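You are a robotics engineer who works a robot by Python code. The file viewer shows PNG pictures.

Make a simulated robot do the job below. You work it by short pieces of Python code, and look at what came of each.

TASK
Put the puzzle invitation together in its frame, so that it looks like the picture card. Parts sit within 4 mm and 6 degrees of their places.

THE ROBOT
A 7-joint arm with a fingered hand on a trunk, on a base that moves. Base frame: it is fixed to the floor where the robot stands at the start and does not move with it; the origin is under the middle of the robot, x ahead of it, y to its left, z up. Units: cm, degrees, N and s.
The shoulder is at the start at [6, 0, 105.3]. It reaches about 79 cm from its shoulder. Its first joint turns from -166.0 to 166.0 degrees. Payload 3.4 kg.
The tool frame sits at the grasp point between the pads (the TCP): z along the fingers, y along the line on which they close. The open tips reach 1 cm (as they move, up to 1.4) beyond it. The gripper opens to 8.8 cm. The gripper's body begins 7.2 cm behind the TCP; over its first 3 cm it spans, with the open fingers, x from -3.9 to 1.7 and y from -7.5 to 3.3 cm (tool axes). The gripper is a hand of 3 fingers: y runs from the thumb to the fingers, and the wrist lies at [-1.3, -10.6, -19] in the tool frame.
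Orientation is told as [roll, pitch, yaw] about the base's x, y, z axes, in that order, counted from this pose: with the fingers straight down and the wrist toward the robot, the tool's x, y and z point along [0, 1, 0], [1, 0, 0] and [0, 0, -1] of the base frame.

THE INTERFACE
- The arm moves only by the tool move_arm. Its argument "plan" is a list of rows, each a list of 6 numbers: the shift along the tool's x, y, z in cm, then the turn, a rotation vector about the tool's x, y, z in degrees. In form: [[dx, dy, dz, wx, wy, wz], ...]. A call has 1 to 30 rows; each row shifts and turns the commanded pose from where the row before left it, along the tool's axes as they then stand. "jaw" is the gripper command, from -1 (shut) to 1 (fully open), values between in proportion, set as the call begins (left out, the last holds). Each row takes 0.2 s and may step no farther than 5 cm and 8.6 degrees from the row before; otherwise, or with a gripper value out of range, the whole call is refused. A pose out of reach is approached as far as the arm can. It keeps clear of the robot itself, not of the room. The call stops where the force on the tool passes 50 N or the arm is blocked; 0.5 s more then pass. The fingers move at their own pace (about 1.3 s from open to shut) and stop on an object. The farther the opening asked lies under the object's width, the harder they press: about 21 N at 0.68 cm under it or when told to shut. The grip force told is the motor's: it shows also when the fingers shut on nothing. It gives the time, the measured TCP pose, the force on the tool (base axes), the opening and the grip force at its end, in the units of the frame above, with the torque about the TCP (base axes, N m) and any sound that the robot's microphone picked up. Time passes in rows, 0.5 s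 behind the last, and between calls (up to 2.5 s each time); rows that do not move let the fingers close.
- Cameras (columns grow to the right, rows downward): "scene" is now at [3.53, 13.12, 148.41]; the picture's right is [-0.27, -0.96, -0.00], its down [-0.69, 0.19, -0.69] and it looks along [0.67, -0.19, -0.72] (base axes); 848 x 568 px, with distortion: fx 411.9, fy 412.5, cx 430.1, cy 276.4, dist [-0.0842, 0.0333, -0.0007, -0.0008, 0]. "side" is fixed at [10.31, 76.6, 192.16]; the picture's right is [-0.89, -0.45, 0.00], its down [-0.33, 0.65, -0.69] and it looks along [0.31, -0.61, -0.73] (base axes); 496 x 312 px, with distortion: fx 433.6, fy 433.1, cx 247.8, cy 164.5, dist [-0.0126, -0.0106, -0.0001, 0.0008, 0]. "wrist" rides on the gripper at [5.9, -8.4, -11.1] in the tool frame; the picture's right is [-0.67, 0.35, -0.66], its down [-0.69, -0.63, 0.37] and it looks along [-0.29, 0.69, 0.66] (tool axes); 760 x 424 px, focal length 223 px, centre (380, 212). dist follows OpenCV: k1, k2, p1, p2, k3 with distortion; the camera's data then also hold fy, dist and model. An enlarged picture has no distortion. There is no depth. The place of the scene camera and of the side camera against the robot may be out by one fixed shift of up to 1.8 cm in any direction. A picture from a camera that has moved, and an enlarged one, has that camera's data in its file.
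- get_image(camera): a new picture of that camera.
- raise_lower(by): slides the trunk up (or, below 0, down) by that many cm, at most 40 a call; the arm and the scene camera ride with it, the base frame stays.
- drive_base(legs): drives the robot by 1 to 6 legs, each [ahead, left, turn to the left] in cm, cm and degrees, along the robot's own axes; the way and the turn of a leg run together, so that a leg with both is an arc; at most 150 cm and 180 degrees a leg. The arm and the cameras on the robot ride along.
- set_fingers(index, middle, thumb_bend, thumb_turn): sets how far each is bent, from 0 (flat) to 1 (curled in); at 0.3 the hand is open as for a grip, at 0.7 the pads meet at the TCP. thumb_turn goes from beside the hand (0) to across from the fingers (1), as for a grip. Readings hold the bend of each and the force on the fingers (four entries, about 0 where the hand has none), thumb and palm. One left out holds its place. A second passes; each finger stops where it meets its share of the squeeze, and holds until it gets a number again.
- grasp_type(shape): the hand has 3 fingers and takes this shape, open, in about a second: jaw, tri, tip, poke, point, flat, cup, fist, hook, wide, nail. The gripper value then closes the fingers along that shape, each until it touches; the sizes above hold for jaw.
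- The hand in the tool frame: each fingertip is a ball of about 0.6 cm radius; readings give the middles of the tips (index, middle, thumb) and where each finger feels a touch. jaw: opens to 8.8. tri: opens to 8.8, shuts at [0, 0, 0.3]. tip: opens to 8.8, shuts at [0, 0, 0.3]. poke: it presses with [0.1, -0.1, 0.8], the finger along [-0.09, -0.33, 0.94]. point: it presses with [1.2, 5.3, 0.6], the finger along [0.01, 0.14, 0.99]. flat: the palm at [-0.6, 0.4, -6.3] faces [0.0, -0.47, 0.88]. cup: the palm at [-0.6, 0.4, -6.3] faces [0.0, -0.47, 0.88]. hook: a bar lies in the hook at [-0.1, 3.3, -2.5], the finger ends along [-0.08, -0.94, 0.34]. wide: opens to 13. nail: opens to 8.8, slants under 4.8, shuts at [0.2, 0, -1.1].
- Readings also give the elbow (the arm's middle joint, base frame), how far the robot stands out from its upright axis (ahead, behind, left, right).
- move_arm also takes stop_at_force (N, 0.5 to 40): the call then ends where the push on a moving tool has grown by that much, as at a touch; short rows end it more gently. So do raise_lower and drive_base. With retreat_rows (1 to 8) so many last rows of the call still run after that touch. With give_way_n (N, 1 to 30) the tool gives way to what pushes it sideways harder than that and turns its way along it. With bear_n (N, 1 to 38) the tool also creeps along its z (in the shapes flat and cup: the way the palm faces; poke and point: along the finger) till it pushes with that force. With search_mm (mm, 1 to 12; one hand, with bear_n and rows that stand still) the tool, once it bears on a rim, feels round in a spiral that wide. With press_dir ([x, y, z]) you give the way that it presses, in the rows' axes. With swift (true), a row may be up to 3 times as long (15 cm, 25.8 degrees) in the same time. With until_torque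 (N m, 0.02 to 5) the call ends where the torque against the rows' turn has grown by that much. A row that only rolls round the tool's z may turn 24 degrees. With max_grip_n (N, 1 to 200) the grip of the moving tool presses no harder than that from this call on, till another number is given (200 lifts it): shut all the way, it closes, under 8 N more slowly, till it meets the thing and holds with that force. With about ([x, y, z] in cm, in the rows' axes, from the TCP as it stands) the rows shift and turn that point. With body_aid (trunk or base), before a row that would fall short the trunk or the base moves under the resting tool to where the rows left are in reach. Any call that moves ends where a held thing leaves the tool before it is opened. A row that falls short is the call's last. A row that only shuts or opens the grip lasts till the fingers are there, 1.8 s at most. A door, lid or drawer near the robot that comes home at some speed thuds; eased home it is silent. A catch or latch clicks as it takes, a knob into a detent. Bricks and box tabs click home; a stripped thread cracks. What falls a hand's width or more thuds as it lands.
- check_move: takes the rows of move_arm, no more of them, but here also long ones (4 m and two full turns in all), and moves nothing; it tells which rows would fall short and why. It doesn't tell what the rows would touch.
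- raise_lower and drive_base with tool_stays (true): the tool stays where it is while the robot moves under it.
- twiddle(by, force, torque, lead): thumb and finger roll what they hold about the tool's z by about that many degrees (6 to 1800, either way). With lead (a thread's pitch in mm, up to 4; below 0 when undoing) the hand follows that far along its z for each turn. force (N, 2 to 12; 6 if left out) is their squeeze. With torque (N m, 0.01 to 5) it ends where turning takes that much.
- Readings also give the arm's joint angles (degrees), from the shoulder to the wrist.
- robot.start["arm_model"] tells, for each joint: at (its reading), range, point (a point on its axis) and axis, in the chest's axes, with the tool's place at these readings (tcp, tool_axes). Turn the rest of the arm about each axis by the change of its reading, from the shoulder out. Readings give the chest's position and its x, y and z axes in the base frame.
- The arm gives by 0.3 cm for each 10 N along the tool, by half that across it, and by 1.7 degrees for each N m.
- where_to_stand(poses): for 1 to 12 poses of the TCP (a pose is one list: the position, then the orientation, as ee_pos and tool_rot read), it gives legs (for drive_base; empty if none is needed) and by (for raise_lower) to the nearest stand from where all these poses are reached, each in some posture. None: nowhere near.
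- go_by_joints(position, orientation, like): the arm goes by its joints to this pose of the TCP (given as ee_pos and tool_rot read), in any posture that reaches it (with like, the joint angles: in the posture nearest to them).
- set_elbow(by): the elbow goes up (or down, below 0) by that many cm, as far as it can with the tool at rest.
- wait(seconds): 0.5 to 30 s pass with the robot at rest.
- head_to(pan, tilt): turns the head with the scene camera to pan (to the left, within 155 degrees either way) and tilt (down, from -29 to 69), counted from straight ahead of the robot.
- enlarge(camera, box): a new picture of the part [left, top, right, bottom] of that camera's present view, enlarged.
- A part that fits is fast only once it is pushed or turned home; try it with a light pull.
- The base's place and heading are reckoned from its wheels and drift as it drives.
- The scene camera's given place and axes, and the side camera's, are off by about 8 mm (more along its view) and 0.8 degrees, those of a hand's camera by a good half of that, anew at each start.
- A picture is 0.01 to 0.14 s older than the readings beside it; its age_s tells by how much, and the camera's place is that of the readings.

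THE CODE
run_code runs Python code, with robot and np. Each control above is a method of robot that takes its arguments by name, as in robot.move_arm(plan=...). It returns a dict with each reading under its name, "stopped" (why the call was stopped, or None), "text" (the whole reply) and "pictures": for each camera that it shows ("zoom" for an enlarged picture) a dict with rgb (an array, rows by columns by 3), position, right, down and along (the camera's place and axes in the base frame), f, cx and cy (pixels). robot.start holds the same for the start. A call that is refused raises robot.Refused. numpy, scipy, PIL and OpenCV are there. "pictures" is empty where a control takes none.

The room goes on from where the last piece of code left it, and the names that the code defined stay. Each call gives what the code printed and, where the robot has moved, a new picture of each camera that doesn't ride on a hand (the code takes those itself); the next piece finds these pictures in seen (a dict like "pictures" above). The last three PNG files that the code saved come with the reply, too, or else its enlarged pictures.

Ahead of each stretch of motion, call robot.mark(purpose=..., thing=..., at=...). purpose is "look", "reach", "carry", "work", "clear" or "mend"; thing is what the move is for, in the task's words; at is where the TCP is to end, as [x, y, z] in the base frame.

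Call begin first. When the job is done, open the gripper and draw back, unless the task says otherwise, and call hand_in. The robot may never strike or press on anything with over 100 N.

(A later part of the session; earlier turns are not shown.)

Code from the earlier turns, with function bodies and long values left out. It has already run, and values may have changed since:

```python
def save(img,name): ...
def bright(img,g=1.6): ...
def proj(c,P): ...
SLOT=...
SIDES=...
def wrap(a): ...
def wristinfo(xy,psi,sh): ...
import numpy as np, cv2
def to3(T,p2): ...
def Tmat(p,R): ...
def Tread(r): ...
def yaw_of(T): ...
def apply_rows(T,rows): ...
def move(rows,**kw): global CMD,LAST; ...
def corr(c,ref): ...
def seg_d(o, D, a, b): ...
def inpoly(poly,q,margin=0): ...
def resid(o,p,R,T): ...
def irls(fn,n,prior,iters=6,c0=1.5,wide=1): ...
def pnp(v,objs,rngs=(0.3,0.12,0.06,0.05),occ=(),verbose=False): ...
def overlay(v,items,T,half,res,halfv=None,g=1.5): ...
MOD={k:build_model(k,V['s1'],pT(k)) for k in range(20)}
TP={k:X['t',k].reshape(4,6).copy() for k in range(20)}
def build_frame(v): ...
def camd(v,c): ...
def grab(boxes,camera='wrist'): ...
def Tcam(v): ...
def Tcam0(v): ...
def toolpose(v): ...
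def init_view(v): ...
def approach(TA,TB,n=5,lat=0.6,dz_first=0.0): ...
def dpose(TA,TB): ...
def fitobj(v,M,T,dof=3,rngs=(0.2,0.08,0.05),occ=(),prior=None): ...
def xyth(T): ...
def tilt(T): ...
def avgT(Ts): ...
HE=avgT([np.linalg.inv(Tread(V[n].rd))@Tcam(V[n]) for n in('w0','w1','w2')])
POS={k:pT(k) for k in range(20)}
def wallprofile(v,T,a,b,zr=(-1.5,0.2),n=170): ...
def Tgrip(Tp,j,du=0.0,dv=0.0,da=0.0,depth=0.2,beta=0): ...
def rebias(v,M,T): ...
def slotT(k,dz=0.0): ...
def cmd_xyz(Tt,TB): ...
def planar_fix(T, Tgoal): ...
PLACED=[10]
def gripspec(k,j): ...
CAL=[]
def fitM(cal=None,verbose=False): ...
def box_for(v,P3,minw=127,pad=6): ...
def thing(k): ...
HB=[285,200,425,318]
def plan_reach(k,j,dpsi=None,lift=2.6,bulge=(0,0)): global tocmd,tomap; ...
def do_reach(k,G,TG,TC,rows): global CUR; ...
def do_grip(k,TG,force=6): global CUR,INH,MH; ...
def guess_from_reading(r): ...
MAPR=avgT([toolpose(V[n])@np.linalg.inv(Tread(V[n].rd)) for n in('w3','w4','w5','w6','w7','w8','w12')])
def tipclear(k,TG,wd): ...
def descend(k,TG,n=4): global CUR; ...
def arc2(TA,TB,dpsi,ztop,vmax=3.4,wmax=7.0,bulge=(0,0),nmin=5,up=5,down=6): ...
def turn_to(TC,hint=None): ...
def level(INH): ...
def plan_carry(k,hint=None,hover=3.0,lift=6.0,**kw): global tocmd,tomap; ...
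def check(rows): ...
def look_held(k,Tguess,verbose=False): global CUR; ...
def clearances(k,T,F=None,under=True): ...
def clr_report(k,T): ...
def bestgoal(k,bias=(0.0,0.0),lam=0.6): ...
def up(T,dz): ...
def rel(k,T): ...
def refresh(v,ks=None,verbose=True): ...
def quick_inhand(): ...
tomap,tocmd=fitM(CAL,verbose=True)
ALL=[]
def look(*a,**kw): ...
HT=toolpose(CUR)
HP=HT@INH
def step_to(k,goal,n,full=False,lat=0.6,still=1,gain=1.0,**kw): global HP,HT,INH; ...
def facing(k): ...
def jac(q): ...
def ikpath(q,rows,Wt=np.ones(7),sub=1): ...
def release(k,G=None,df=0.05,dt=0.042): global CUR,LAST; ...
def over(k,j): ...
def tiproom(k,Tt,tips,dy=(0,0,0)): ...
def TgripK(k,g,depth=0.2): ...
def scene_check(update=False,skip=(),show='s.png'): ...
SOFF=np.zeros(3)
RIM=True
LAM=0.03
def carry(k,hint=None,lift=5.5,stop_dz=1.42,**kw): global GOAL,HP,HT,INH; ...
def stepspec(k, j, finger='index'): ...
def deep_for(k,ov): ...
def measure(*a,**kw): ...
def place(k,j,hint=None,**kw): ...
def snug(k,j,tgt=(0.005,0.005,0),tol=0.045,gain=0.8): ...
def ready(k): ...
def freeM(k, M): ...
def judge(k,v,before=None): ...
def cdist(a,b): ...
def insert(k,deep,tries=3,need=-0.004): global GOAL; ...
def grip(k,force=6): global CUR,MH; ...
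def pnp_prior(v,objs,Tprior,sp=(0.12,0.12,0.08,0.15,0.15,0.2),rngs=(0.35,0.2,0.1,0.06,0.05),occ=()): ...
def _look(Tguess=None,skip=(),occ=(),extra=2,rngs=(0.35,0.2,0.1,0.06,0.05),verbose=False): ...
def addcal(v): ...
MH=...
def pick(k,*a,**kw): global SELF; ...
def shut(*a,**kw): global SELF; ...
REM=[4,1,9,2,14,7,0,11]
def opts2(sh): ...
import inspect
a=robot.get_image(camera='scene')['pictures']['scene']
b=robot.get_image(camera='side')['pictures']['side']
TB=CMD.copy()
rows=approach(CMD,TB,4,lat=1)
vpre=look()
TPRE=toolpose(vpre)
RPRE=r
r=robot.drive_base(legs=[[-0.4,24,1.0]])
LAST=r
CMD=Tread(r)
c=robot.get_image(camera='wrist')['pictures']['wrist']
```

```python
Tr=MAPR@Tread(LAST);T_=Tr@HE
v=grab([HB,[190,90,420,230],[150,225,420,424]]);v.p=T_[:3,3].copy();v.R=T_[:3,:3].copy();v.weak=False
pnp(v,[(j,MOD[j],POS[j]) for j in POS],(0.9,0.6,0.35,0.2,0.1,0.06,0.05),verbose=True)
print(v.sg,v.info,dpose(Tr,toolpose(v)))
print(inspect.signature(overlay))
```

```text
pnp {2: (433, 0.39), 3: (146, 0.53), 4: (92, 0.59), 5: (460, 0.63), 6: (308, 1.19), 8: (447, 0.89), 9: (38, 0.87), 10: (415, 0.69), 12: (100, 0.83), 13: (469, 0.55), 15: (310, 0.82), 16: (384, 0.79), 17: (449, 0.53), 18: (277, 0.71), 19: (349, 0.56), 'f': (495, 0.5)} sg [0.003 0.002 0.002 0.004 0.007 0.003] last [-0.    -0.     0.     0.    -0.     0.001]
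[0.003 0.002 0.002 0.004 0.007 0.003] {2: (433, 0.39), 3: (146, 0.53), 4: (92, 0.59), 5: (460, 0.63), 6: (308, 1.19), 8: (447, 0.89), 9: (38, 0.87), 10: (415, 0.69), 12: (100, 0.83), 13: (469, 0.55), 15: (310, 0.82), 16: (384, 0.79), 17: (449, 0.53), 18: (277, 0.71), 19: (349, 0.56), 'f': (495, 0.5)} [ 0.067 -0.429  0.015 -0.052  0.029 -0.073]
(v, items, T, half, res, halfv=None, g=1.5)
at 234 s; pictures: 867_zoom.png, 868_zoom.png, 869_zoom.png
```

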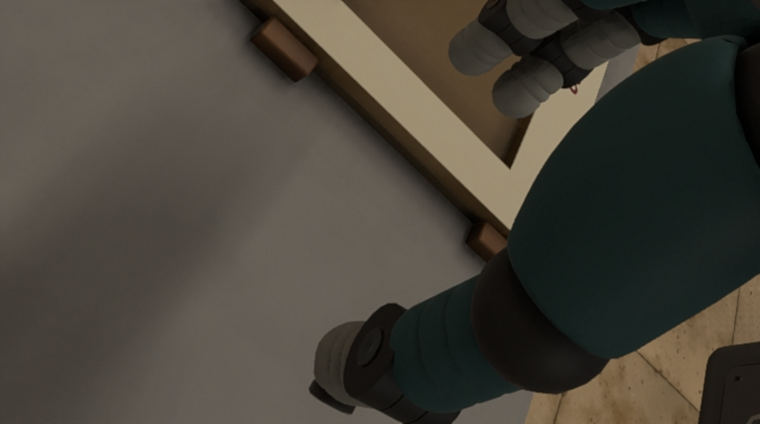

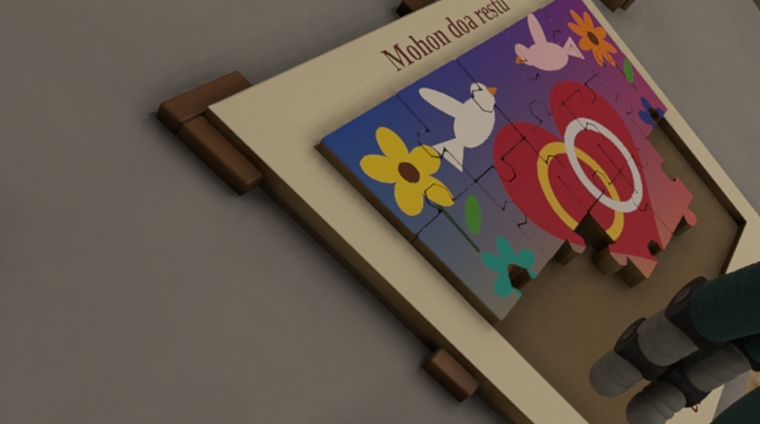

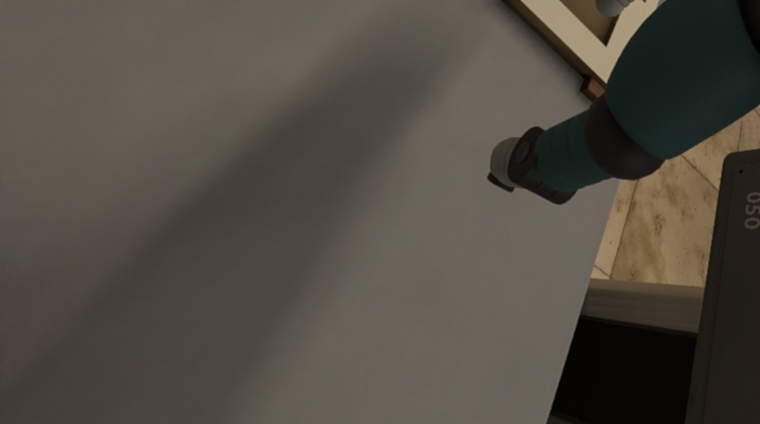

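```python
print('cmd vs reading before the drive',dpose(TB,Tread(RPRE)))
CMD=Tread(LAST)@np.linalg.inv(Tread(RPRE))@TB
MAPR=Tmat(np.array([0.03,-0.39,0.0]),np.eye(3))@MAPR
OLDCAL=CAL;CAL=[]
v=look();CUR=v;addcal(v);tomap,tocmd=fitM(CAL,verbose=True)
print(dpose(tomap(CMD),toolpose(v)),dpose(MAPR@Tread(LAST),toolpose(v)))
print(dpose(tocmd(up(slotT(4),0)),slotT(4)),dpose(tocmd(POS[4]),POS[4]))
REM=[4,1,9,2,14,7,0,11]
for k,o in opts2((19.2,2.9)).items(): print(k,SLOT[k],SIDES[k],o)
```

```text
cmd vs reading before the drive [ 0.133 -0.066 -0.089 -0.213 -0.317  0.165]
fitM [ 0.  0.  0. -0.  0.  0.  0.  0. -0. -0.  0. -0.  0.]
[[ 0. -0.  0. -0.  0.  0.]]
[ 0. -0.  0. -0.  0.  0.] [ 0.037 -0.038  0.015 -0.052  0.03  -0.073]
[ 0.567 -0.226 -0.579 -0.238 -0.283  0.216] [ 0.407 -0.212 -0.739 -0.238 -0.283  0.216]
4 (2, 4) TTSF [(0.1, 'R', 'FT', 47, -101, 38, -67), (0.5, 'U', 'TS', 37, 4, 37, 46), (2.6, 'L', 'TF', 51, 104, 52, 134), (43.2, 'D', 'ST', 58, 180, 53, -153)]
1 (2, 1) STTS [(4.8, 'L', 'TS', 56, -92, 44, 120), (14.4, 'D', 'TS', 47, 12, 48, -168), (38.3, 'R', 'ST', 61, 108, 35, -89), (145.1, 'U', 'ST', 68, -174, 29, 26)]
9 (2, 0) TFSS [(0.7, 'L', 'FS', 50, -47, 41, 115), (17.1, 'D', 'ST', 53, 60, 47, -173), (78.7, 'U', 'TS', 65, -138, 27, 18), (121.2, 'R', 'SF', 67, 145, 35, -96)]
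2 (3, 0) TFFT [(0.5, 'L', 'FT', 48, 63, 37, 118), (5.5, 'U', 'TF', 44, -45, 23, 21), (22.1, 'R', 'TF', 59, -137, 31, -97), (68.3, 'D', 'FT', 62, 147, 43, -173)]
14 (3, 1) SSFT [(2.8, 'L', 'ST', 55, 65, 40, 124), (3.2, 'U', 'SF', 50, -40, 25, 31), (81.3, 'R', 'TS', 65, -133, 31, -89), (163.8, 'D', 'FS', 69, 150, 44, -167)]
7 (3, 2) TSFT [(1.0, 'R', 'TS', 42, -122, 31, -80), (1.7, 'L', 'ST', 38, 88, 43, 129), (1.8, 'U', 'TF', 28, -21, 27, 39), (23.7, 'D', 'FT', 49, 165, 45, -161)]
0 (3, 3) SSFT [(3.0, 'L', 'ST', 45, -47, 46, 133), (9.2, 'D', 'FS', 49, 61, 47, -156), (29.3, 'U', 'SF', 60, -138, 31, 46), (59.0, 'R', 'TS', 63, 146, 32, -72)]
11 (3, 4) TSFF [(1.9, 'R', 'FS', 55, 23, 34, -64), (38.4, 'D', 'FT', 61, -81, 49, -151), (160.9, 'U', 'TF', 70, 116, 34, 51), (277.2, 'L', 'SF', 74, -165, 49, 137)]
at 234 s; pictures: 871_zoom.png, 872_zoom.png, 873_zoom.png
```

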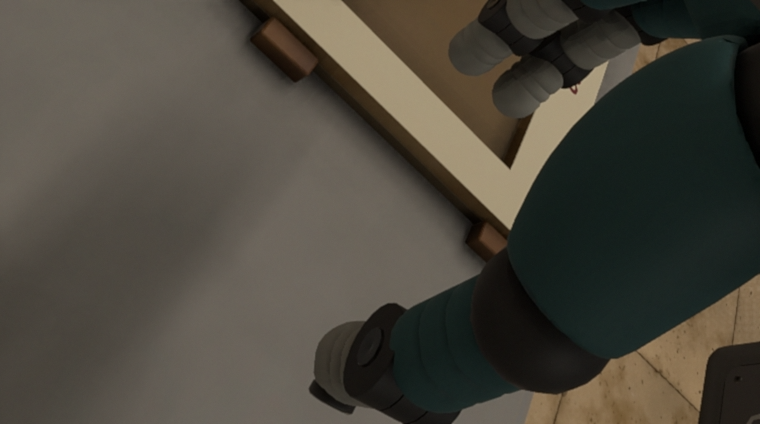

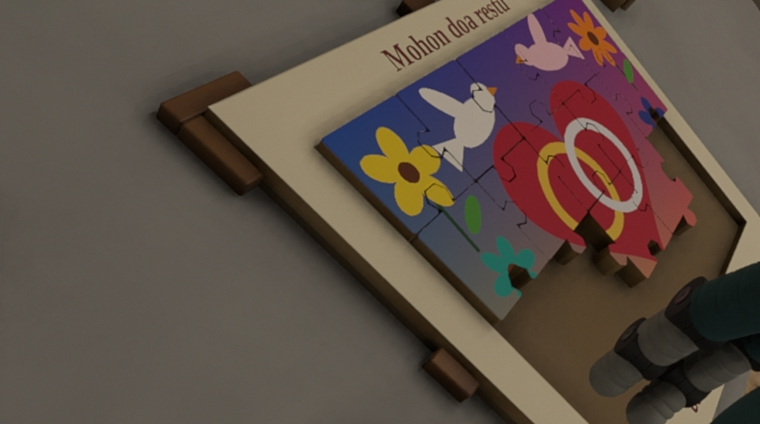

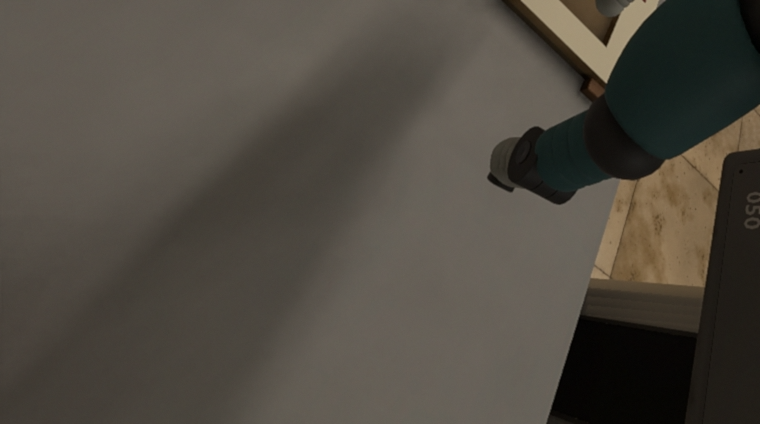

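```python
D=CMD@np.linalg.inv(TB);B=toolpose(v)@np.linalg.inv(TPRE)
CAL=[(D@c_,B@t_,q_) for c_,t_,q_ in OLDCAL[-14:]]+CAL
tomap,tocmd=fitM(CAL[-16:]);print(dpose(tomap(CMD),toolpose(v)))
print(dpose(tocmd(up(slotT(4),0)),slotT(4)),dpose(tocmd(POS[4]),POS[4]))
SOFF=np.array([0.03,-0.39,0.0])
vs=scene_check()
for k in PLACED: print(k,clr_report(k,POS[k]))
for k in (4,1,9): 
    g=bestgoal(k,lam=LAM);print(k,rel(k,g)[[0,1,5]],clr_report(k,g))
```

```text
[-0.067 -0.012 -0.103 -0.156 -0.165  0.085]
[ 0.567 -0.07  -0.551 -0.071 -0.222  0.143] [ 0.429 -0.108 -0.59  -0.05  -0.219  0.143]
10 (0, 0) had [0.025 0.041 0.015] scene [0.026 0.038 0.012] 419 0.32
17 (0, 1) had [ 0.045  0.029 -0.142] scene [ 0.047  0.027 -0.123] 454 0.19
15 (0, 2) had [ 0.019 -0.008 -0.387] scene [ 0.03  -0.013 -0.294] 328 0.7
19 (0, 3) had [0.01  0.014 0.223] scene [0.025 0.023 0.088] 421 0.52
3 (0, 4) had [-0.025  0.027 -0.018] scene [-0.022  0.025 -0.024] 496 0.15
5 (1, 0) had [0.026 0.01  0.338] scene [0.027 0.008 0.414] 482 0.41
16 (1, 1) had [ 0.006 -0.001 -0.202] scene [ 0.011 -0.003 -0.038] 400 0.27
8 (1, 2) had [ 0.034 -0.016 -0.778] scene [ 0.039 -0.013 -0.683] 506 0.19
6 (1, 3) had [ 0.02  -0.034 -0.181] scene [ 0.02  -0.036 -0.31 ] 396 0.48
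12 (1, 4) had [ 0.004 -0.001  0.295] scene [ 0.009 -0.     0.327] 426 0.28
13 (2, 2) had [-0.004  0.013  0.167] scene [0.001 0.01  0.211] 480 0.2
18 (2, 3) had [0.051 0.    0.134] scene [ 0.059 -0.003  0.052] 360 0.25
10 {'U': 0.021, 'L': 0.005, 'D': 0.032, 'R': 0.018}
17 {'U': -0.004, 'L': 0.017, 'D': -0.008, 'R': 0.031}
15 {'U': 0.013, 'L': 0.029, 'D': -0.006, 'R': 0.003}
19 {'U': 0.028, 'L': 0.003, 'D': 0.007, 'R': 0.005}
3 {'U': 0.071, 'L': 0.005, 'D': 0.005, 'R': 0.074}
5 {'U': 0.032, 'L': 0.025, 'R': 0.012}
16 {'U': -0.005, 'L': 0.012, 'R': -0.02}
8 {'U': -0.006, 'L': -0.02, 'D': 0.023, 'R': 0.01}
6 {'U': 0.007, 'L': 0.01, 'D': 0.002, 'R': -0.003}
12 {'U': 0.005, 'L': -0.003, 'R': 0.035}
13 {'U': 0.02, 'R': 0.002}
18 {'U': 0.002, 'L': 0.002}
4 [ 0.006 -0.    -0.435] {'U': 0.017, 'L': 0.019, 'R': 0.031}
1 [-0.004  0.018 -0.198] {'U': 0.041, 'R': 0.039}
9 [ 0.021 -0.016  0.33 ] {'U': 0.045, 'L': 0.051}
at 234 s; pictures: s.png
```

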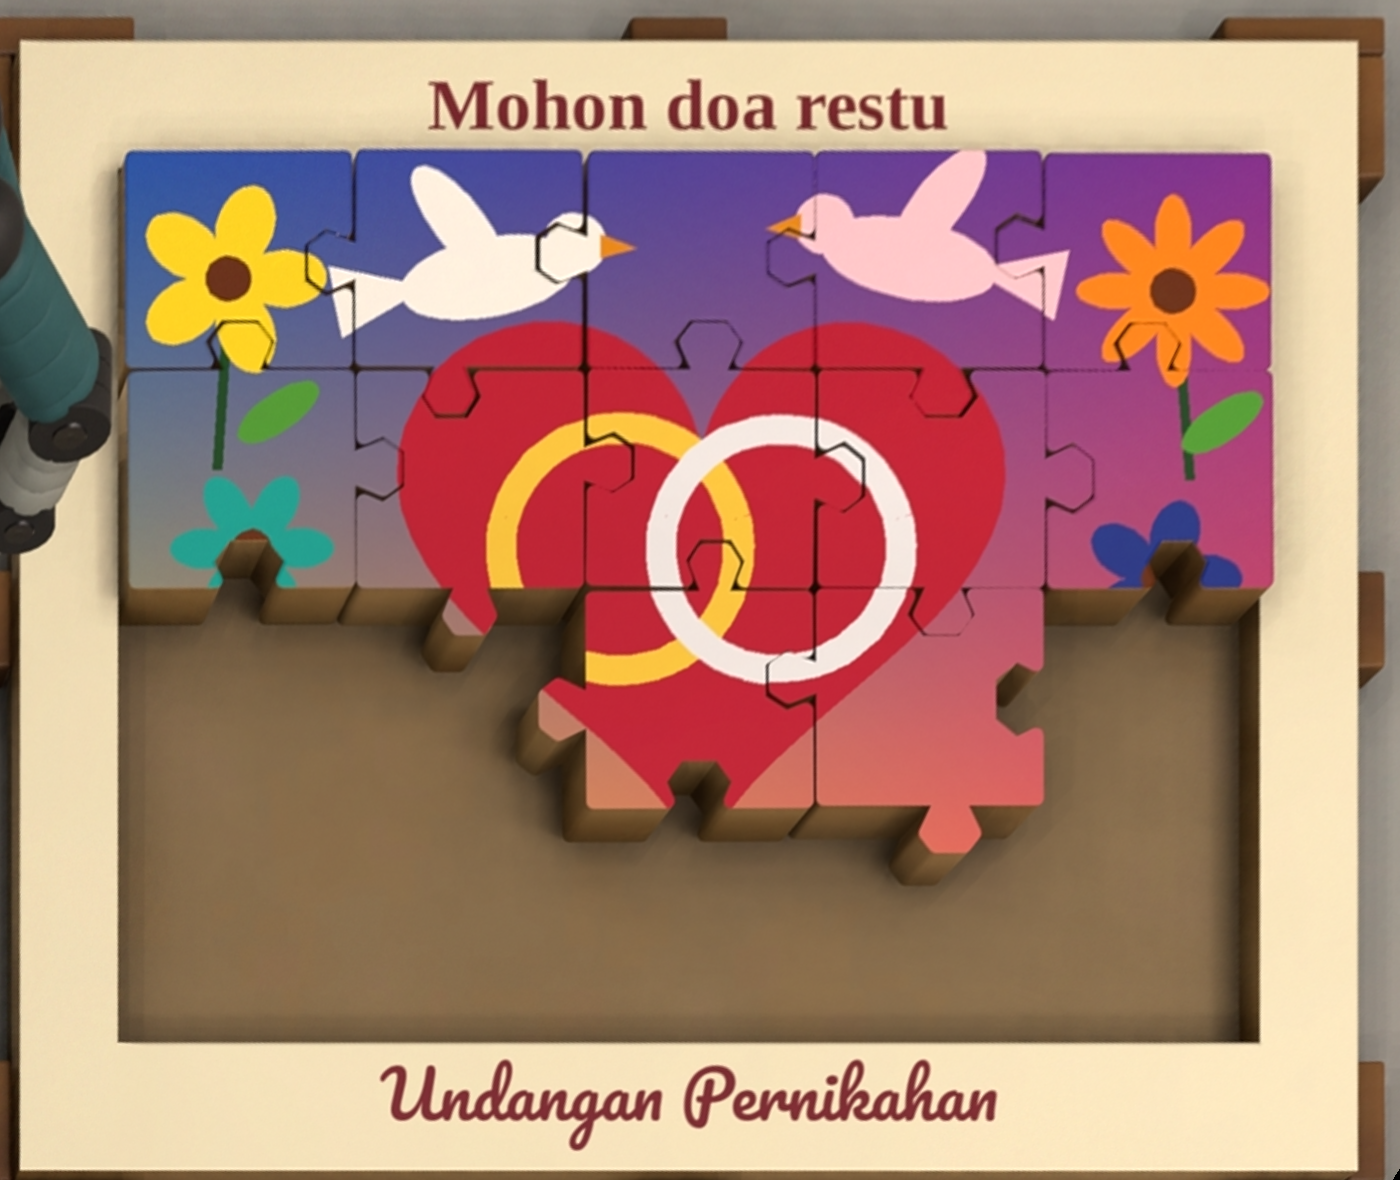

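```python
ok=pick(4,3,lift=0.3);print(ok)
save(bright(CUR.tiles[1]['rgb'],1.2),'b.png');save(bright(CUR.tiles[0]['rgb'],1.2),'a.png')
```

```text
pick 4 FT rows 10 turn 23 tip room [(5.27, 2), (6.14, 2), (2.49, 0)]
every row is in reach
[101.4, -69.8, 105.3, 82.4, 29.1, 67.7, 80.0] [24.41, 27.22, 113.58] [0.2, 0.4, 0.3] [-52.7, 6.3]
hover err [-0.274  0.033 -0.089 -0.203 -0.082 -0.008]
piece [-0.    -0.001 -0.042] 402 0.31
grip pose err [ 0.119  0.09  -0.138 -0.074 -0.169  0.09 ] [0.1, 0.0, 0.1, 0.0, 0.1, 0.0] 6.97
trimmed, err [ 0.05  -0.01  -0.038 -0.052 -0.15   0.095]
shut 5.19 [2.9, 2.0, 0.0, 0.1, 4.8, 0.0] jaw [0.46, 0.46, 0.47, 0.99]
held 4.84 [3.2, 2.2, 0.0, 0.0, 5.3, 0.1] touch [[0.57, 2.8, 0.4], [-0.94, 2.74, 0.37], [-0.02, -2.69, 0.3]] [0.46, 0.46, 0.46, 0.99] [[0.56, 3.2, 0.41], [-1.07, 3.15, 0.26], [-0.02, -3.2, 0.3]]
grip moved piece (tool axes) [ 0.006  0.148 -0.022] [-0.42   0.047 -0.257] 313 0.13 tcp over top 0.135
True
at 241 s; pictures: scene, side, b.png, a.png
```

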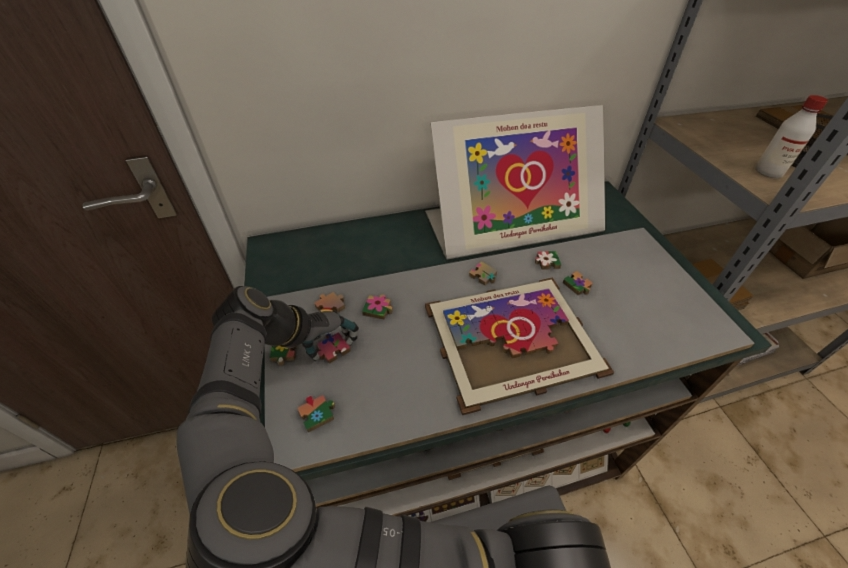

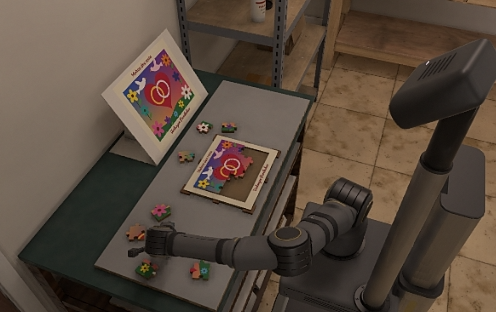

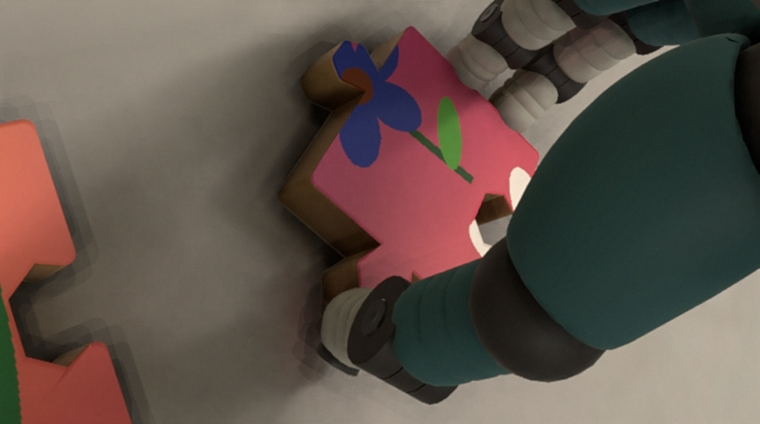

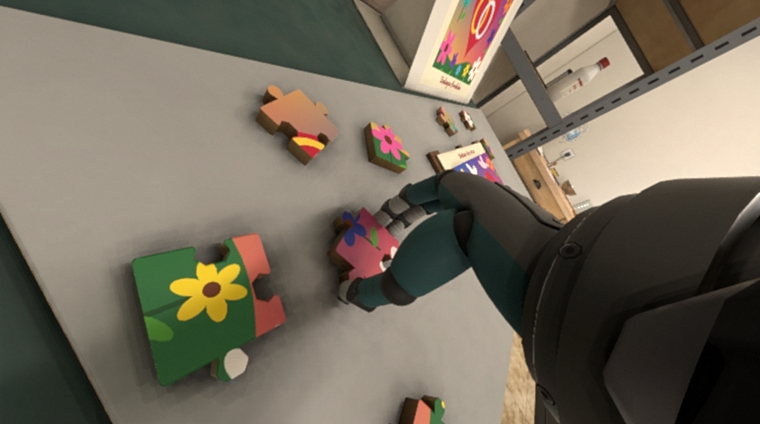

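```python
insert.__defaults__=(3,-0.010)
RIM=False;g=bestgoal(4,lam=LAM);print('no rim',rel(4,g)[[0,1,5]],clr_report(4,g))
ok=place(4,3);RIM=True;print(ok,rel(4,HP),clr_report(4,HP))
save(bright(CUR.tiles[1]['rgb'],1.2),'b.png')
```

```text
no rim [ 0.005 -0.001 -0.456] {'U': 0.017, 'L': 0.019}
carry rows 18 turn -22
every row is in reach
[142.2, -51.5, 105.8, 112.7, 25.7, 33.5, 49.8] [36.61, 14.59, 120.73] [3.1, 2.1, 0.1, 0.0, 5.3, 0.0] [-52.7, 6.3]
hover err [ 0.211  0.024 -0.064 -0.123 -0.043  0.023] slip [ 0.02   0.008  0.002 -0.048  0.292  0.048] 293 0.17
goal [ 0.005 -0.001 -0.456] {'U': 0.017, 'L': 0.019}
cmd [-0.125 -0.015 -1.54   0.108 -0.271 -0.516] exec err [-0.048 -0.001  0.082 -0.225 -0.221  0.016] slip [ 0.     0.001  0.     0.072  0.035 -0.053]
   piece vs slot [ 0.056  0.009  1.484 -0.234 -0.185 -0.482] clr {'U': -0.039, 'L': 0.02} F [-0.1, -0.5, -0.1] [3.0, 2.1, 5.3] 0.18 287
over rp depth 0.92
cmd [-0.038 -0.007 -0.12   0.     0.     0.   ] exec err [ 0.01  -0.043 -0.016  0.    -0.026  0.   ] slip [-0.    -0.002 -0.001 -0.039  0.001  0.01 ]
   piece vs slot [ 0.023 -0.039  1.346 -0.275 -0.206 -0.472] clr {'U': -0.013, 'L': 0.02} F [-0.6, 0.6, 0.3] [3.0, 2.1, 5.3] 0.15 286
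cmd [-0.019  0.029 -0.036  0.     0.     0.   ] exec err [-0.012  0.003 -0.007 -0.002 -0.005 -0.009] slip [-0.    -0.001 -0.001 -0.012  0.004  0.004]
   piece vs slot [-0.004 -0.005  1.302 -0.289 -0.207 -0.478] clr {'U': 0.019, 'L': 0.011} F [0.7, 0.7, -0.3] [3.1, 2.2, 5.3] 0.15 285
cmd [ 0.002  0.005 -0.383  0.     0.     0.   ] exec err [ 0.068  0.013 -0.004  0.009 -0.025 -0.007] slip [-0.004 -0.002 -0.002  0.007 -0.033  0.059]
   piece vs slot [ 0.063  0.005  0.914 -0.279 -0.266 -0.427] clr {'U': -0.045, 'L': 0.013} F [1.0, 0.0, 1.0] [3.1, 2.1, 5.9] 0.15 287
   update 3 [-0.025  0.027 -0.018] -> [0.007 0.006 0.062] 482 0.29
   update 12 [ 0.004 -0.001  0.295] -> [ 0.053  0.    -0.072] 303 0.28
True {'U': 0.018, 'L': 0.013}
True [ 0.063  0.005  0.914 -0.279 -0.266 -0.427] {'U': 0.018, 'L': 0.013, 'R': 0.03}
at 249 s; pictures: scene, side, b.png
```

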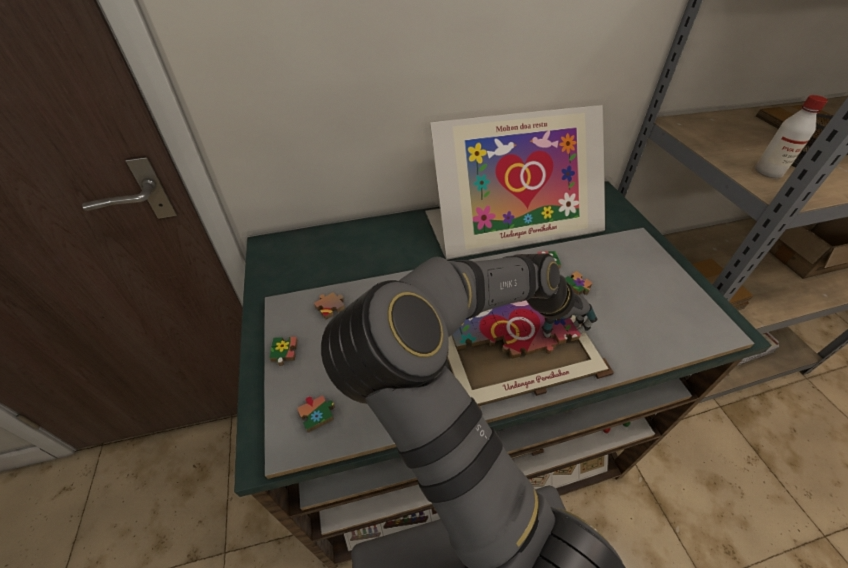

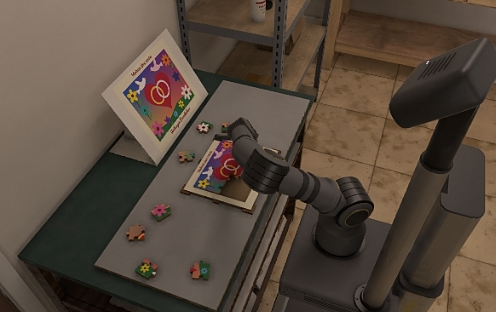

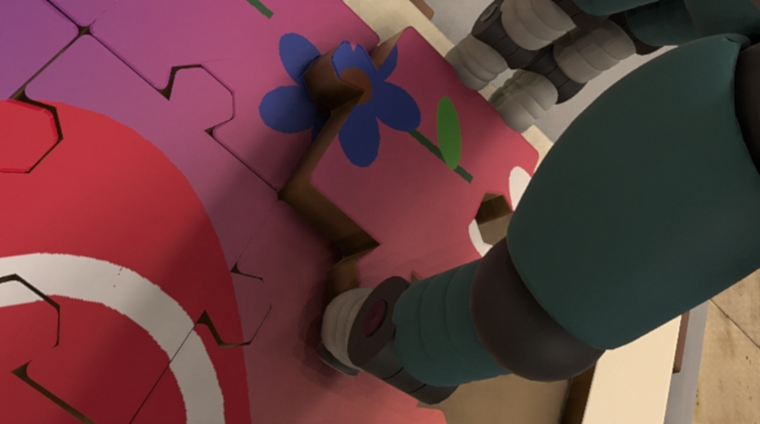

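```python
ok=ready(4) and release(4);print(ok)
save(bright(CUR.tiles[1]['rgb'],1.2),'b.png')
REM=[1,9,2,14,7,0,11]
for f in ('index','middle'):
    s=stepspec(1,1,f);print(f,s)
print(gripspec(1,1),TP[1],SIDES[1])
```

```text
ready True [ 0.063  0.005  0.914 -0.279 -0.266 -0.427] {'U': 0.018, 'L': 0.013, 'R': 0.03}
released 4 from [ 0.063  0.005  0.914 -0.279 -0.266 -0.427] to [ 0.067 -0.014 -0.018  0.21   0.142  0.374] 328 0.35 fingers [0.0, 0.1, 0.1, 0.0, 0.0, 0.0] 6.14
SEATED [0.075 0.001 0.446] 0.25 {'U': 0.005, 'L': 0.035, 'R': 0.031}
True
thumb from the socket edge 0.06
index {'j': 1, 'du': 0.575, 'dv': np.float64(-0.44369289382271127), 'da': 0.0, 'wd': np.float64(5.495723064025751), 'typ': 'tS'}
thumb from the socket edge 0.4
middle {'j': 1, 'du': 0.575, 'dv': np.float64(1.116307106177289), 'da': 0.0, 'wd': np.float64(5.495723064025751), 'typ': 'tS'}
{'j': 1, 'du': np.float64(0.475), 'dv': np.float64(0.743188694921598), 'da': np.float64(-7.664293098244351), 'wd': np.float64(5.295723064025751), 'typ': 'TS'} [[ 0.008  0.442  0.613  0.329  0.526  0.941]
 [ 0.136  0.386  0.649  0.351  0.57   0.952]
 [ 0.026  0.326  0.552  0.297  0.572  0.948]
 [-0.169  0.552  0.706  0.371  0.525  0.944]] STTS
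at 250 s; pictures: scene, side, b.png
```

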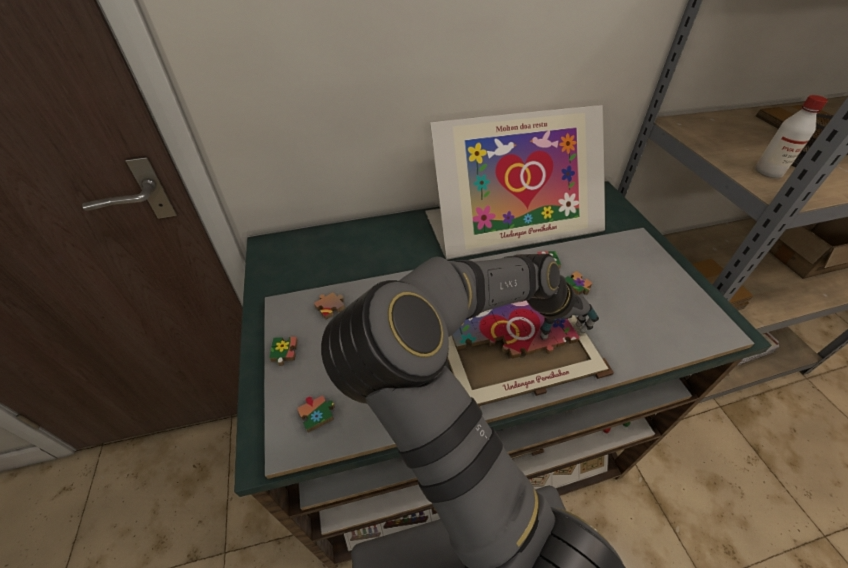

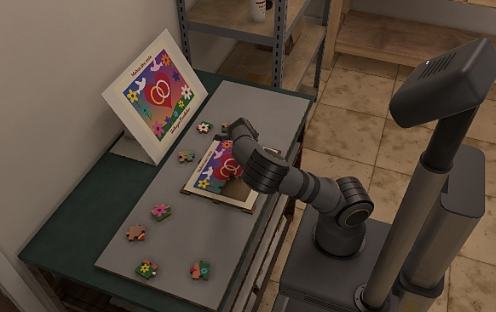

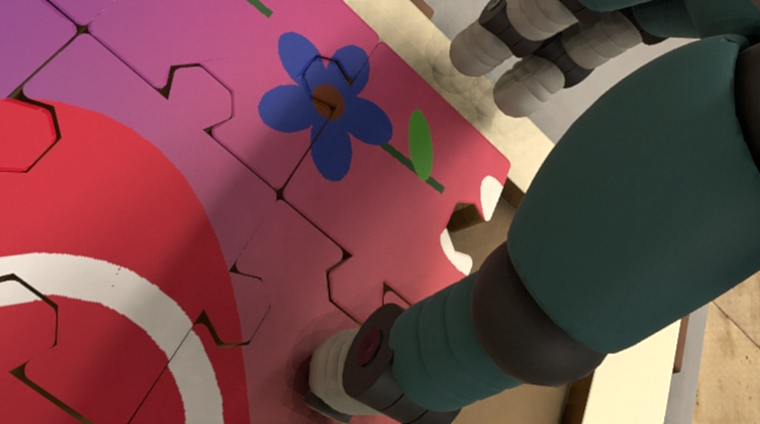

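```python
print([ (j['range']) for j in robot.start['arm_model']['joints']] if 'joints' in robot.start['arm_model'] else robot.start['arm_model'])
def dry(k,j,spec=None,hint1=None,hint2=None,lift=5,lift2=7,wmax=6.5):
    G=spec or gripspec(k,j);TG=TgripK(k,G,0.2);TC=tocmd(up(TG,3.0));d1=turn_to(TC,hint1)
    rows=arc2(CMD,TC,d1,max(CMD[2,3]+lift,TC[2,3]+1),wmax=wmax,up=4)+[[0,0,3,0,0,0]]
    A=apply_rows(CMD,rows);inh=np.linalg.inv(TG)@POS[k];TC2=tocmd(slotT(k,3)@np.linalg.inv(inh));d2=wrap(yaw_of(TC2)-yaw_of(A)) if hint2 is None else hint2+wrap(yaw_of(TC2)-yaw_of(A)-hint2)
    rows2=arc2(A,TC2,d2,A[2,3]+lift2,wmax=wmax)+[[0,0,2.3,0,0,0]]
    print('dry',k,j,'turns',round(d1),round(d2),'rows',len(rows),len(rows2))
    return rows,rows2,check(rows),check(rows+rows2)
rows,rows2,a,b=dry(1,1,stepspec(1,1,'middle'),None,154)
q=ikpath(np.array(LAST['joint angles']),rows+rows2);print(np.round(q[::4]))
```

```text
{'at': [46.78, -7.24, -25.12, 108.22, 34.29, 69.37, -81.86], 'range': [[-164.0, 164.0], [-84.0, 118.0], [-147.0, 147.0], [2.0, 147.0], [-164.0, 164.0], [-115.0, 115.0], [-172.0, 172.0]], 'point': [[6.07, -0.01, -15.32], [6.08, -0.02, 0.03], [5.41, 0.7, 7.78], [4.9, -0.87, 26.25], [8.11, -10.79, 27.59], [14.81, -30.36, 23.32], [19.01, -30.36, 17.73]], 'axis': [[-0.0008, 0.0002, -1.0], [0.7287, 0.6848, -0.0005], [-0.0856, 0.0917, 0.9921], [0.9482, 0.3132, 0.0528], [0.3173, -0.9265, -0.2021], [0.7915, 0.1414, 0.5946], [0.6006, -0.0001, -0.7995]], 'slides': [False, False, False, False, False, False, False], 'tcp': [25.37, -29.09, 4.33], 'tool_axes': [[0.0002, 1.0, 0.0], [1.0, -0.0002, -0.0015], [-0.0015, 0.0, -1.0]]}
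thumb from the socket edge 0.4
dry 1 1 turns 26 154 rows 19 29
every row is in reach
every row is in reach
[[ 144.  -53.  109.  114.   28.   30.   51.]
 [ 132.  -51.  100.  112.   24.   40.   53.]
 [ 121.  -57.  102.  102.   24.   49.   63.]
 [ 120.  -64.  107.   82.   25.   61.   71.]
 [ 132.  -76.  112.   44.   26.   76.   80.]
 [ 138.  -83.  114.   29.   27.   80.   85.]
 [ 121.  -65.  112.   68.   25.   58.   60.]
 [ 116.  -43.  119.   98.   24.   28.   25.]
 [ 148.  -18.  150.  114.   28.   14.  -22.]
 [ 187.  -13.  177.  117.   53.   29.  -82.]
 [ 198.  -18.  176.  111.   50.   53. -108.]
 [ 204.  -26.  175.  102.   40.   71. -129.]
 [ 206.  -34.  175.   99.   36.   73. -140.]]
at 250 s; pictures: scene, side
```

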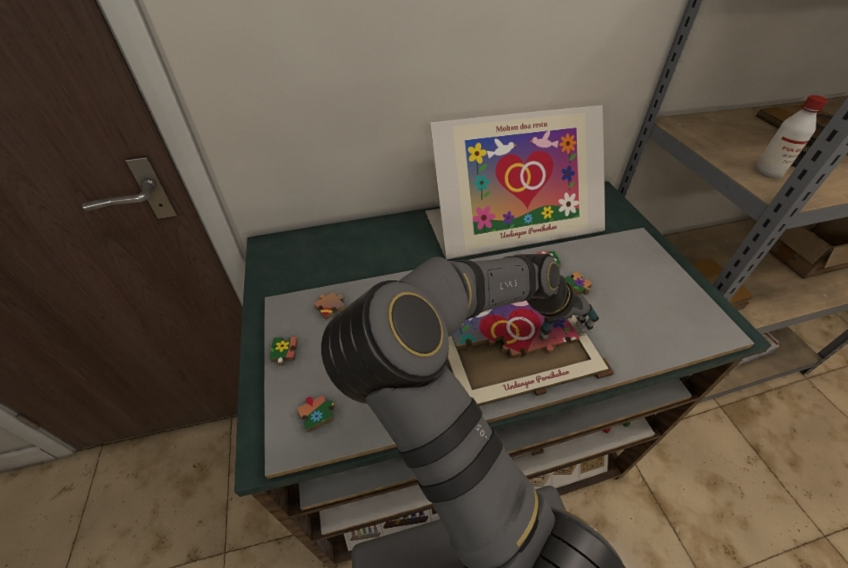

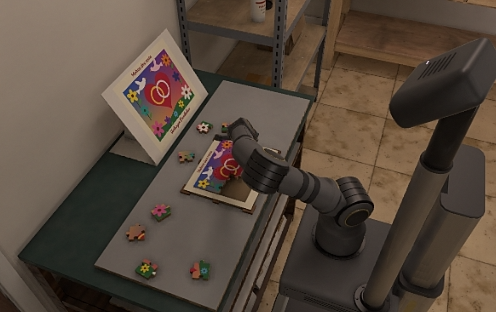

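```python
ok=pick(1,1,lift=5,spec=stepspec(1,1,'middle'));print(ok)
save(bright(CUR.tiles[1]['rgb'],1.2),'b.png');save(bright(CUR.tiles[0]['rgb'],1.2),'a.png')
```

```text
thumb from the socket edge 0.4
pick 1 tS rows 19 turn 26 tip room [(5.07, 2), (3.86, 2), (5.98, 0)]
every row is in reach
[137.4, -80.5, 112.6, 29.5, 27.5, 81.9, 83.7] [38.46, 20.14, 108.2] [1.0, 0.2, -0.1] [-52.7, 6.3]
few landmarks {1: (188, 0.21)} [-0.022  0.139 -0.172 -0.042 -0.012 -0.062]
hover err [-0.126  0.144 -0.21  -0.219 -0.181 -0.089]
piece [ 0.    -0.     0.011] 188 0.21
few landmarks {1: (150, 0.2)} [-0.025 -0.02  -0.106  0.039  0.074 -0.091]
grip pose err [-0.013 -0.086 -0.002  0.135  0.14  -0.058] [0.0, 0.0, 0.0, 0.0, 0.0, 0.0] 7.02
shut 5.26 [0.1, 0.2, 0.0, 0.1, 0.1, 0.0] jaw [0.49, 0.47, 0.44, 0.99]
shut 4.62 [3.8, 1.4, 0.0, 0.0, 5.3, 0.0] jaw [0.57, 0.48, 0.46, 0.99]
held 3.91 [3.2, 2.1, 0.0, 0.0, 5.3, 0.0] touch [[0.53, 1.72, 0.33], [-0.91, 2.63, 0.24], [0.0, -2.95, 0.32]] [0.56, 0.48, 0.46, 0.99] [[0.53, 2.07, 0.37], [-0.85, 3.0, 0.29], [-0.06, -3.27, 0.27]]
few landmarks {} [ 0. -0.  0. -0. -0. -0.]
grip moved piece (tool axes) [ 0.006  0.003 -0.017] [-0.314 -0.229 -0.241] 126 0.13 tcp over top 0.131
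True
at 260 s; pictures: scene, side, b.png, a.png
```

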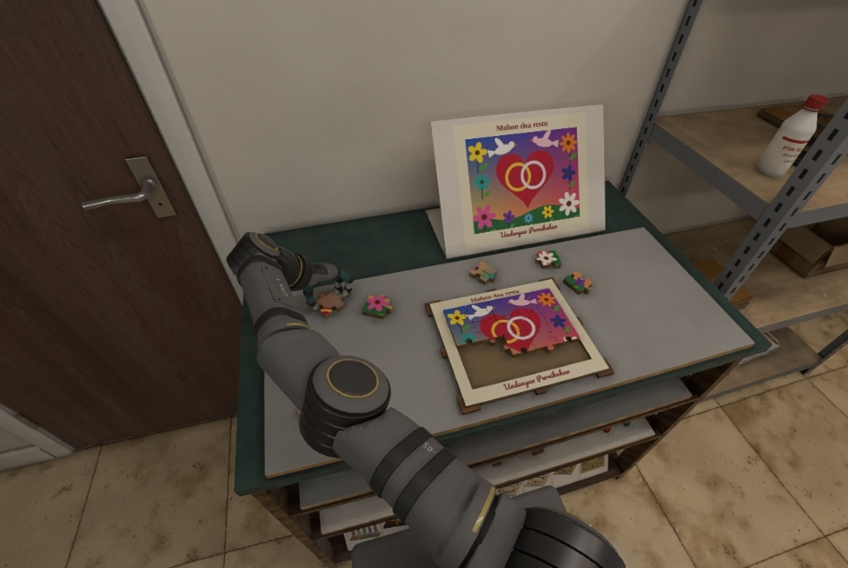

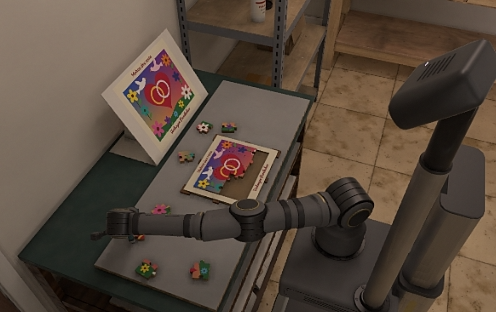

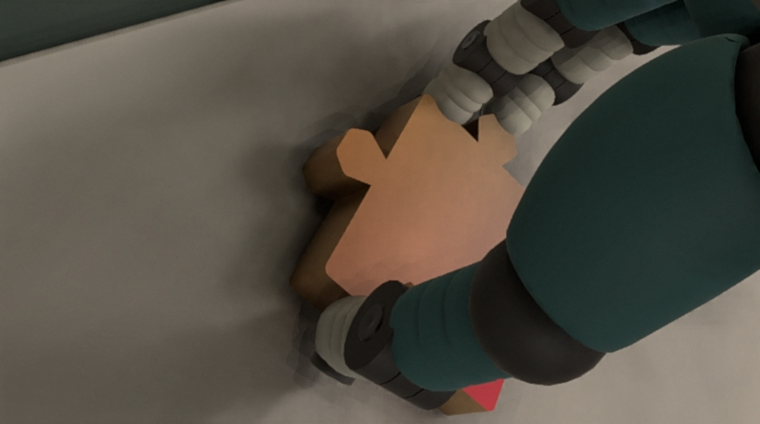

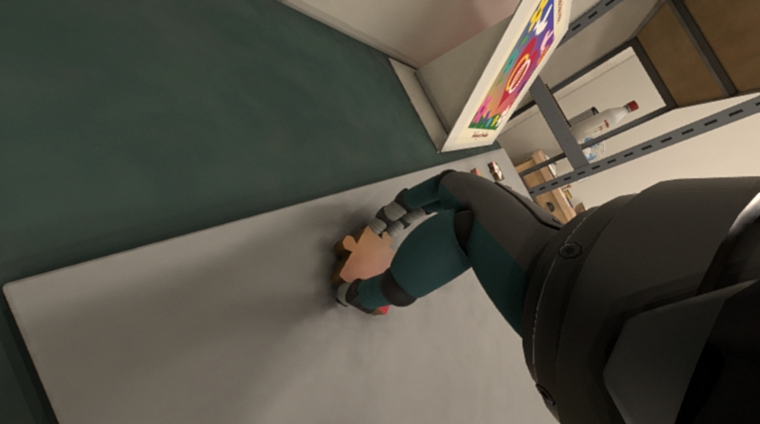

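```python
ok=carry(1,154,lift=7,wmax=6.5);print(ok,rel(1,HP),clr_report(1,HP))
save(bright(CUR.tiles[1]['rgb'],1.2),'b.png')
```

```text
carry rows 29 turn 155
every row is in reach
[164.2, -48.8, 118.4, 98.7, 64.9, 96.5, -154.9] [39.47, 7.52, 121.19] [3.3, 2.0, 0.1, 0.0, 5.1, 0.0] [-52.7, 6.3]
hover err [ 0.134 -0.012 -0.015 -0.175 -0.079  0.017] slip [ 0.021  0.027 -0.054 -0.082  1.24  -0.645] 83 0.14
   update 15 [ 0.019 -0.008 -0.387] -> [ 0.021 -0.022 -0.218] 241 0.63
goal [-0.004  0.018 -0.198] {'U': 0.041, 'R': 0.039}
cmd [-0.082 -0.014 -1.542  0.167 -1.202  0.438] exec err [-0.051  0.034 -0.018 -0.373  0.128  0.047] slip [-0.004 -0.01   0.015 -0.032 -0.047 -0.013]
   piece vs slot [ 0.029  0.03   1.413 -0.486  0.09  -0.156] clr {'U': 0.024, 'R': 0.01} F [-0.5, -0.3, -0.2] [3.2, 1.9, 5.1] 0.14 81
True [ 0.029  0.03   1.413 -0.486  0.09  -0.156] {'U': 0.024, 'R': 0.01}
at 268 s; pictures: scene, side, b.png
```

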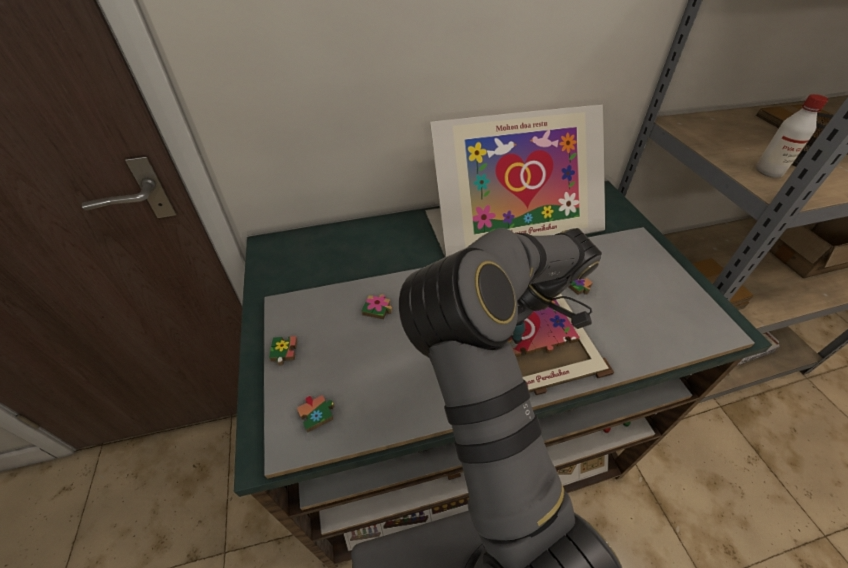

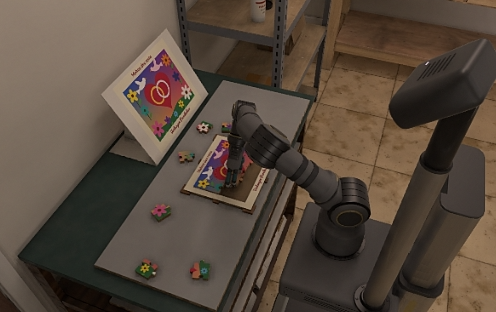

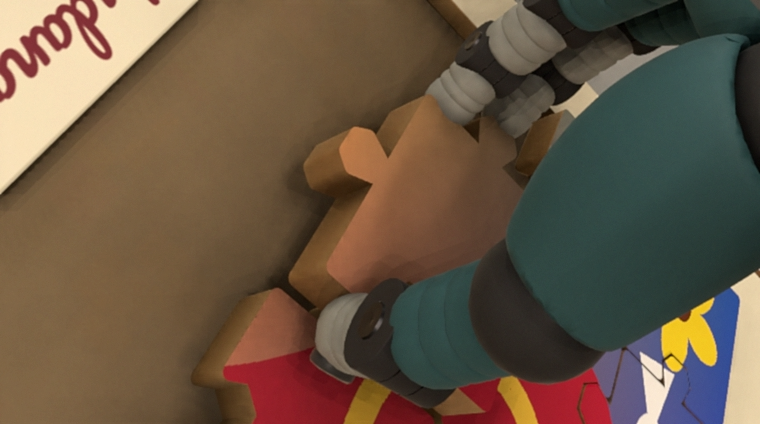

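```python
Tg=ALL[-3][2];INH0=np.linalg.inv(Tg)@POS[1]
HP0=HT@INH0;print('flat-grip hypothesis',rel(1,HP0),clr_report(1,HP0));print('fit',rel(1,HP))
z=robot.enlarge(camera='wrist',box=[315,205,415,325])['pictures']['zoom'];print(z['rgb'].shape)
vz=grab([[315,205,415,325]]);vz.p=CUR.p.copy();vz.R=CUR.R.copy();c=vz.tiles[0];cd=camd(vz,c)
S=3;im=cv2.resize(bright(c['rgb'],1.5),None,fx=S,fy=S,interpolation=cv2.INTER_CUBIC)
for T,col in ((HP0,(0,255,0)),(HP,(0,0,255))):
    for dz in (0,-1.2):
        q=proj(cd,to3(up(T,dz),MOD[1]['poly']));cv2.polylines(im,[np.round(((q+0.5)*S-0.5)*16).astype(np.int32)],True,col,1,cv2.LINE_AA,4)
save(im,'a.png')
for T in (HP0,HP):
    o=measure(CUR,MH,T,0.06,());print(len(o['P']),np.median(np.abs(resid(o,CUR.p,CUR.R,T))))
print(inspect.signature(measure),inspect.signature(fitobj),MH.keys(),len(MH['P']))
```

```text
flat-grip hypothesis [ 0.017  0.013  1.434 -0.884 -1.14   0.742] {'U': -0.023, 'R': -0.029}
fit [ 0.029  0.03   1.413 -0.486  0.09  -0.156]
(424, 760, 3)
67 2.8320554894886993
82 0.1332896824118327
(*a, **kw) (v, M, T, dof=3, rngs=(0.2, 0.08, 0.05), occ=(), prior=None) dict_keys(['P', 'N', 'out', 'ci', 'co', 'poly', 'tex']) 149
at 268 s; pictures: none, as the robot has not moved
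```

```python
print(im.shape,im.dtype);save(im[:,500:1900],'ov1.png')
```

```text
(1272, 2280, 3) uint8
at 268 s; pictures: ov1.png
```

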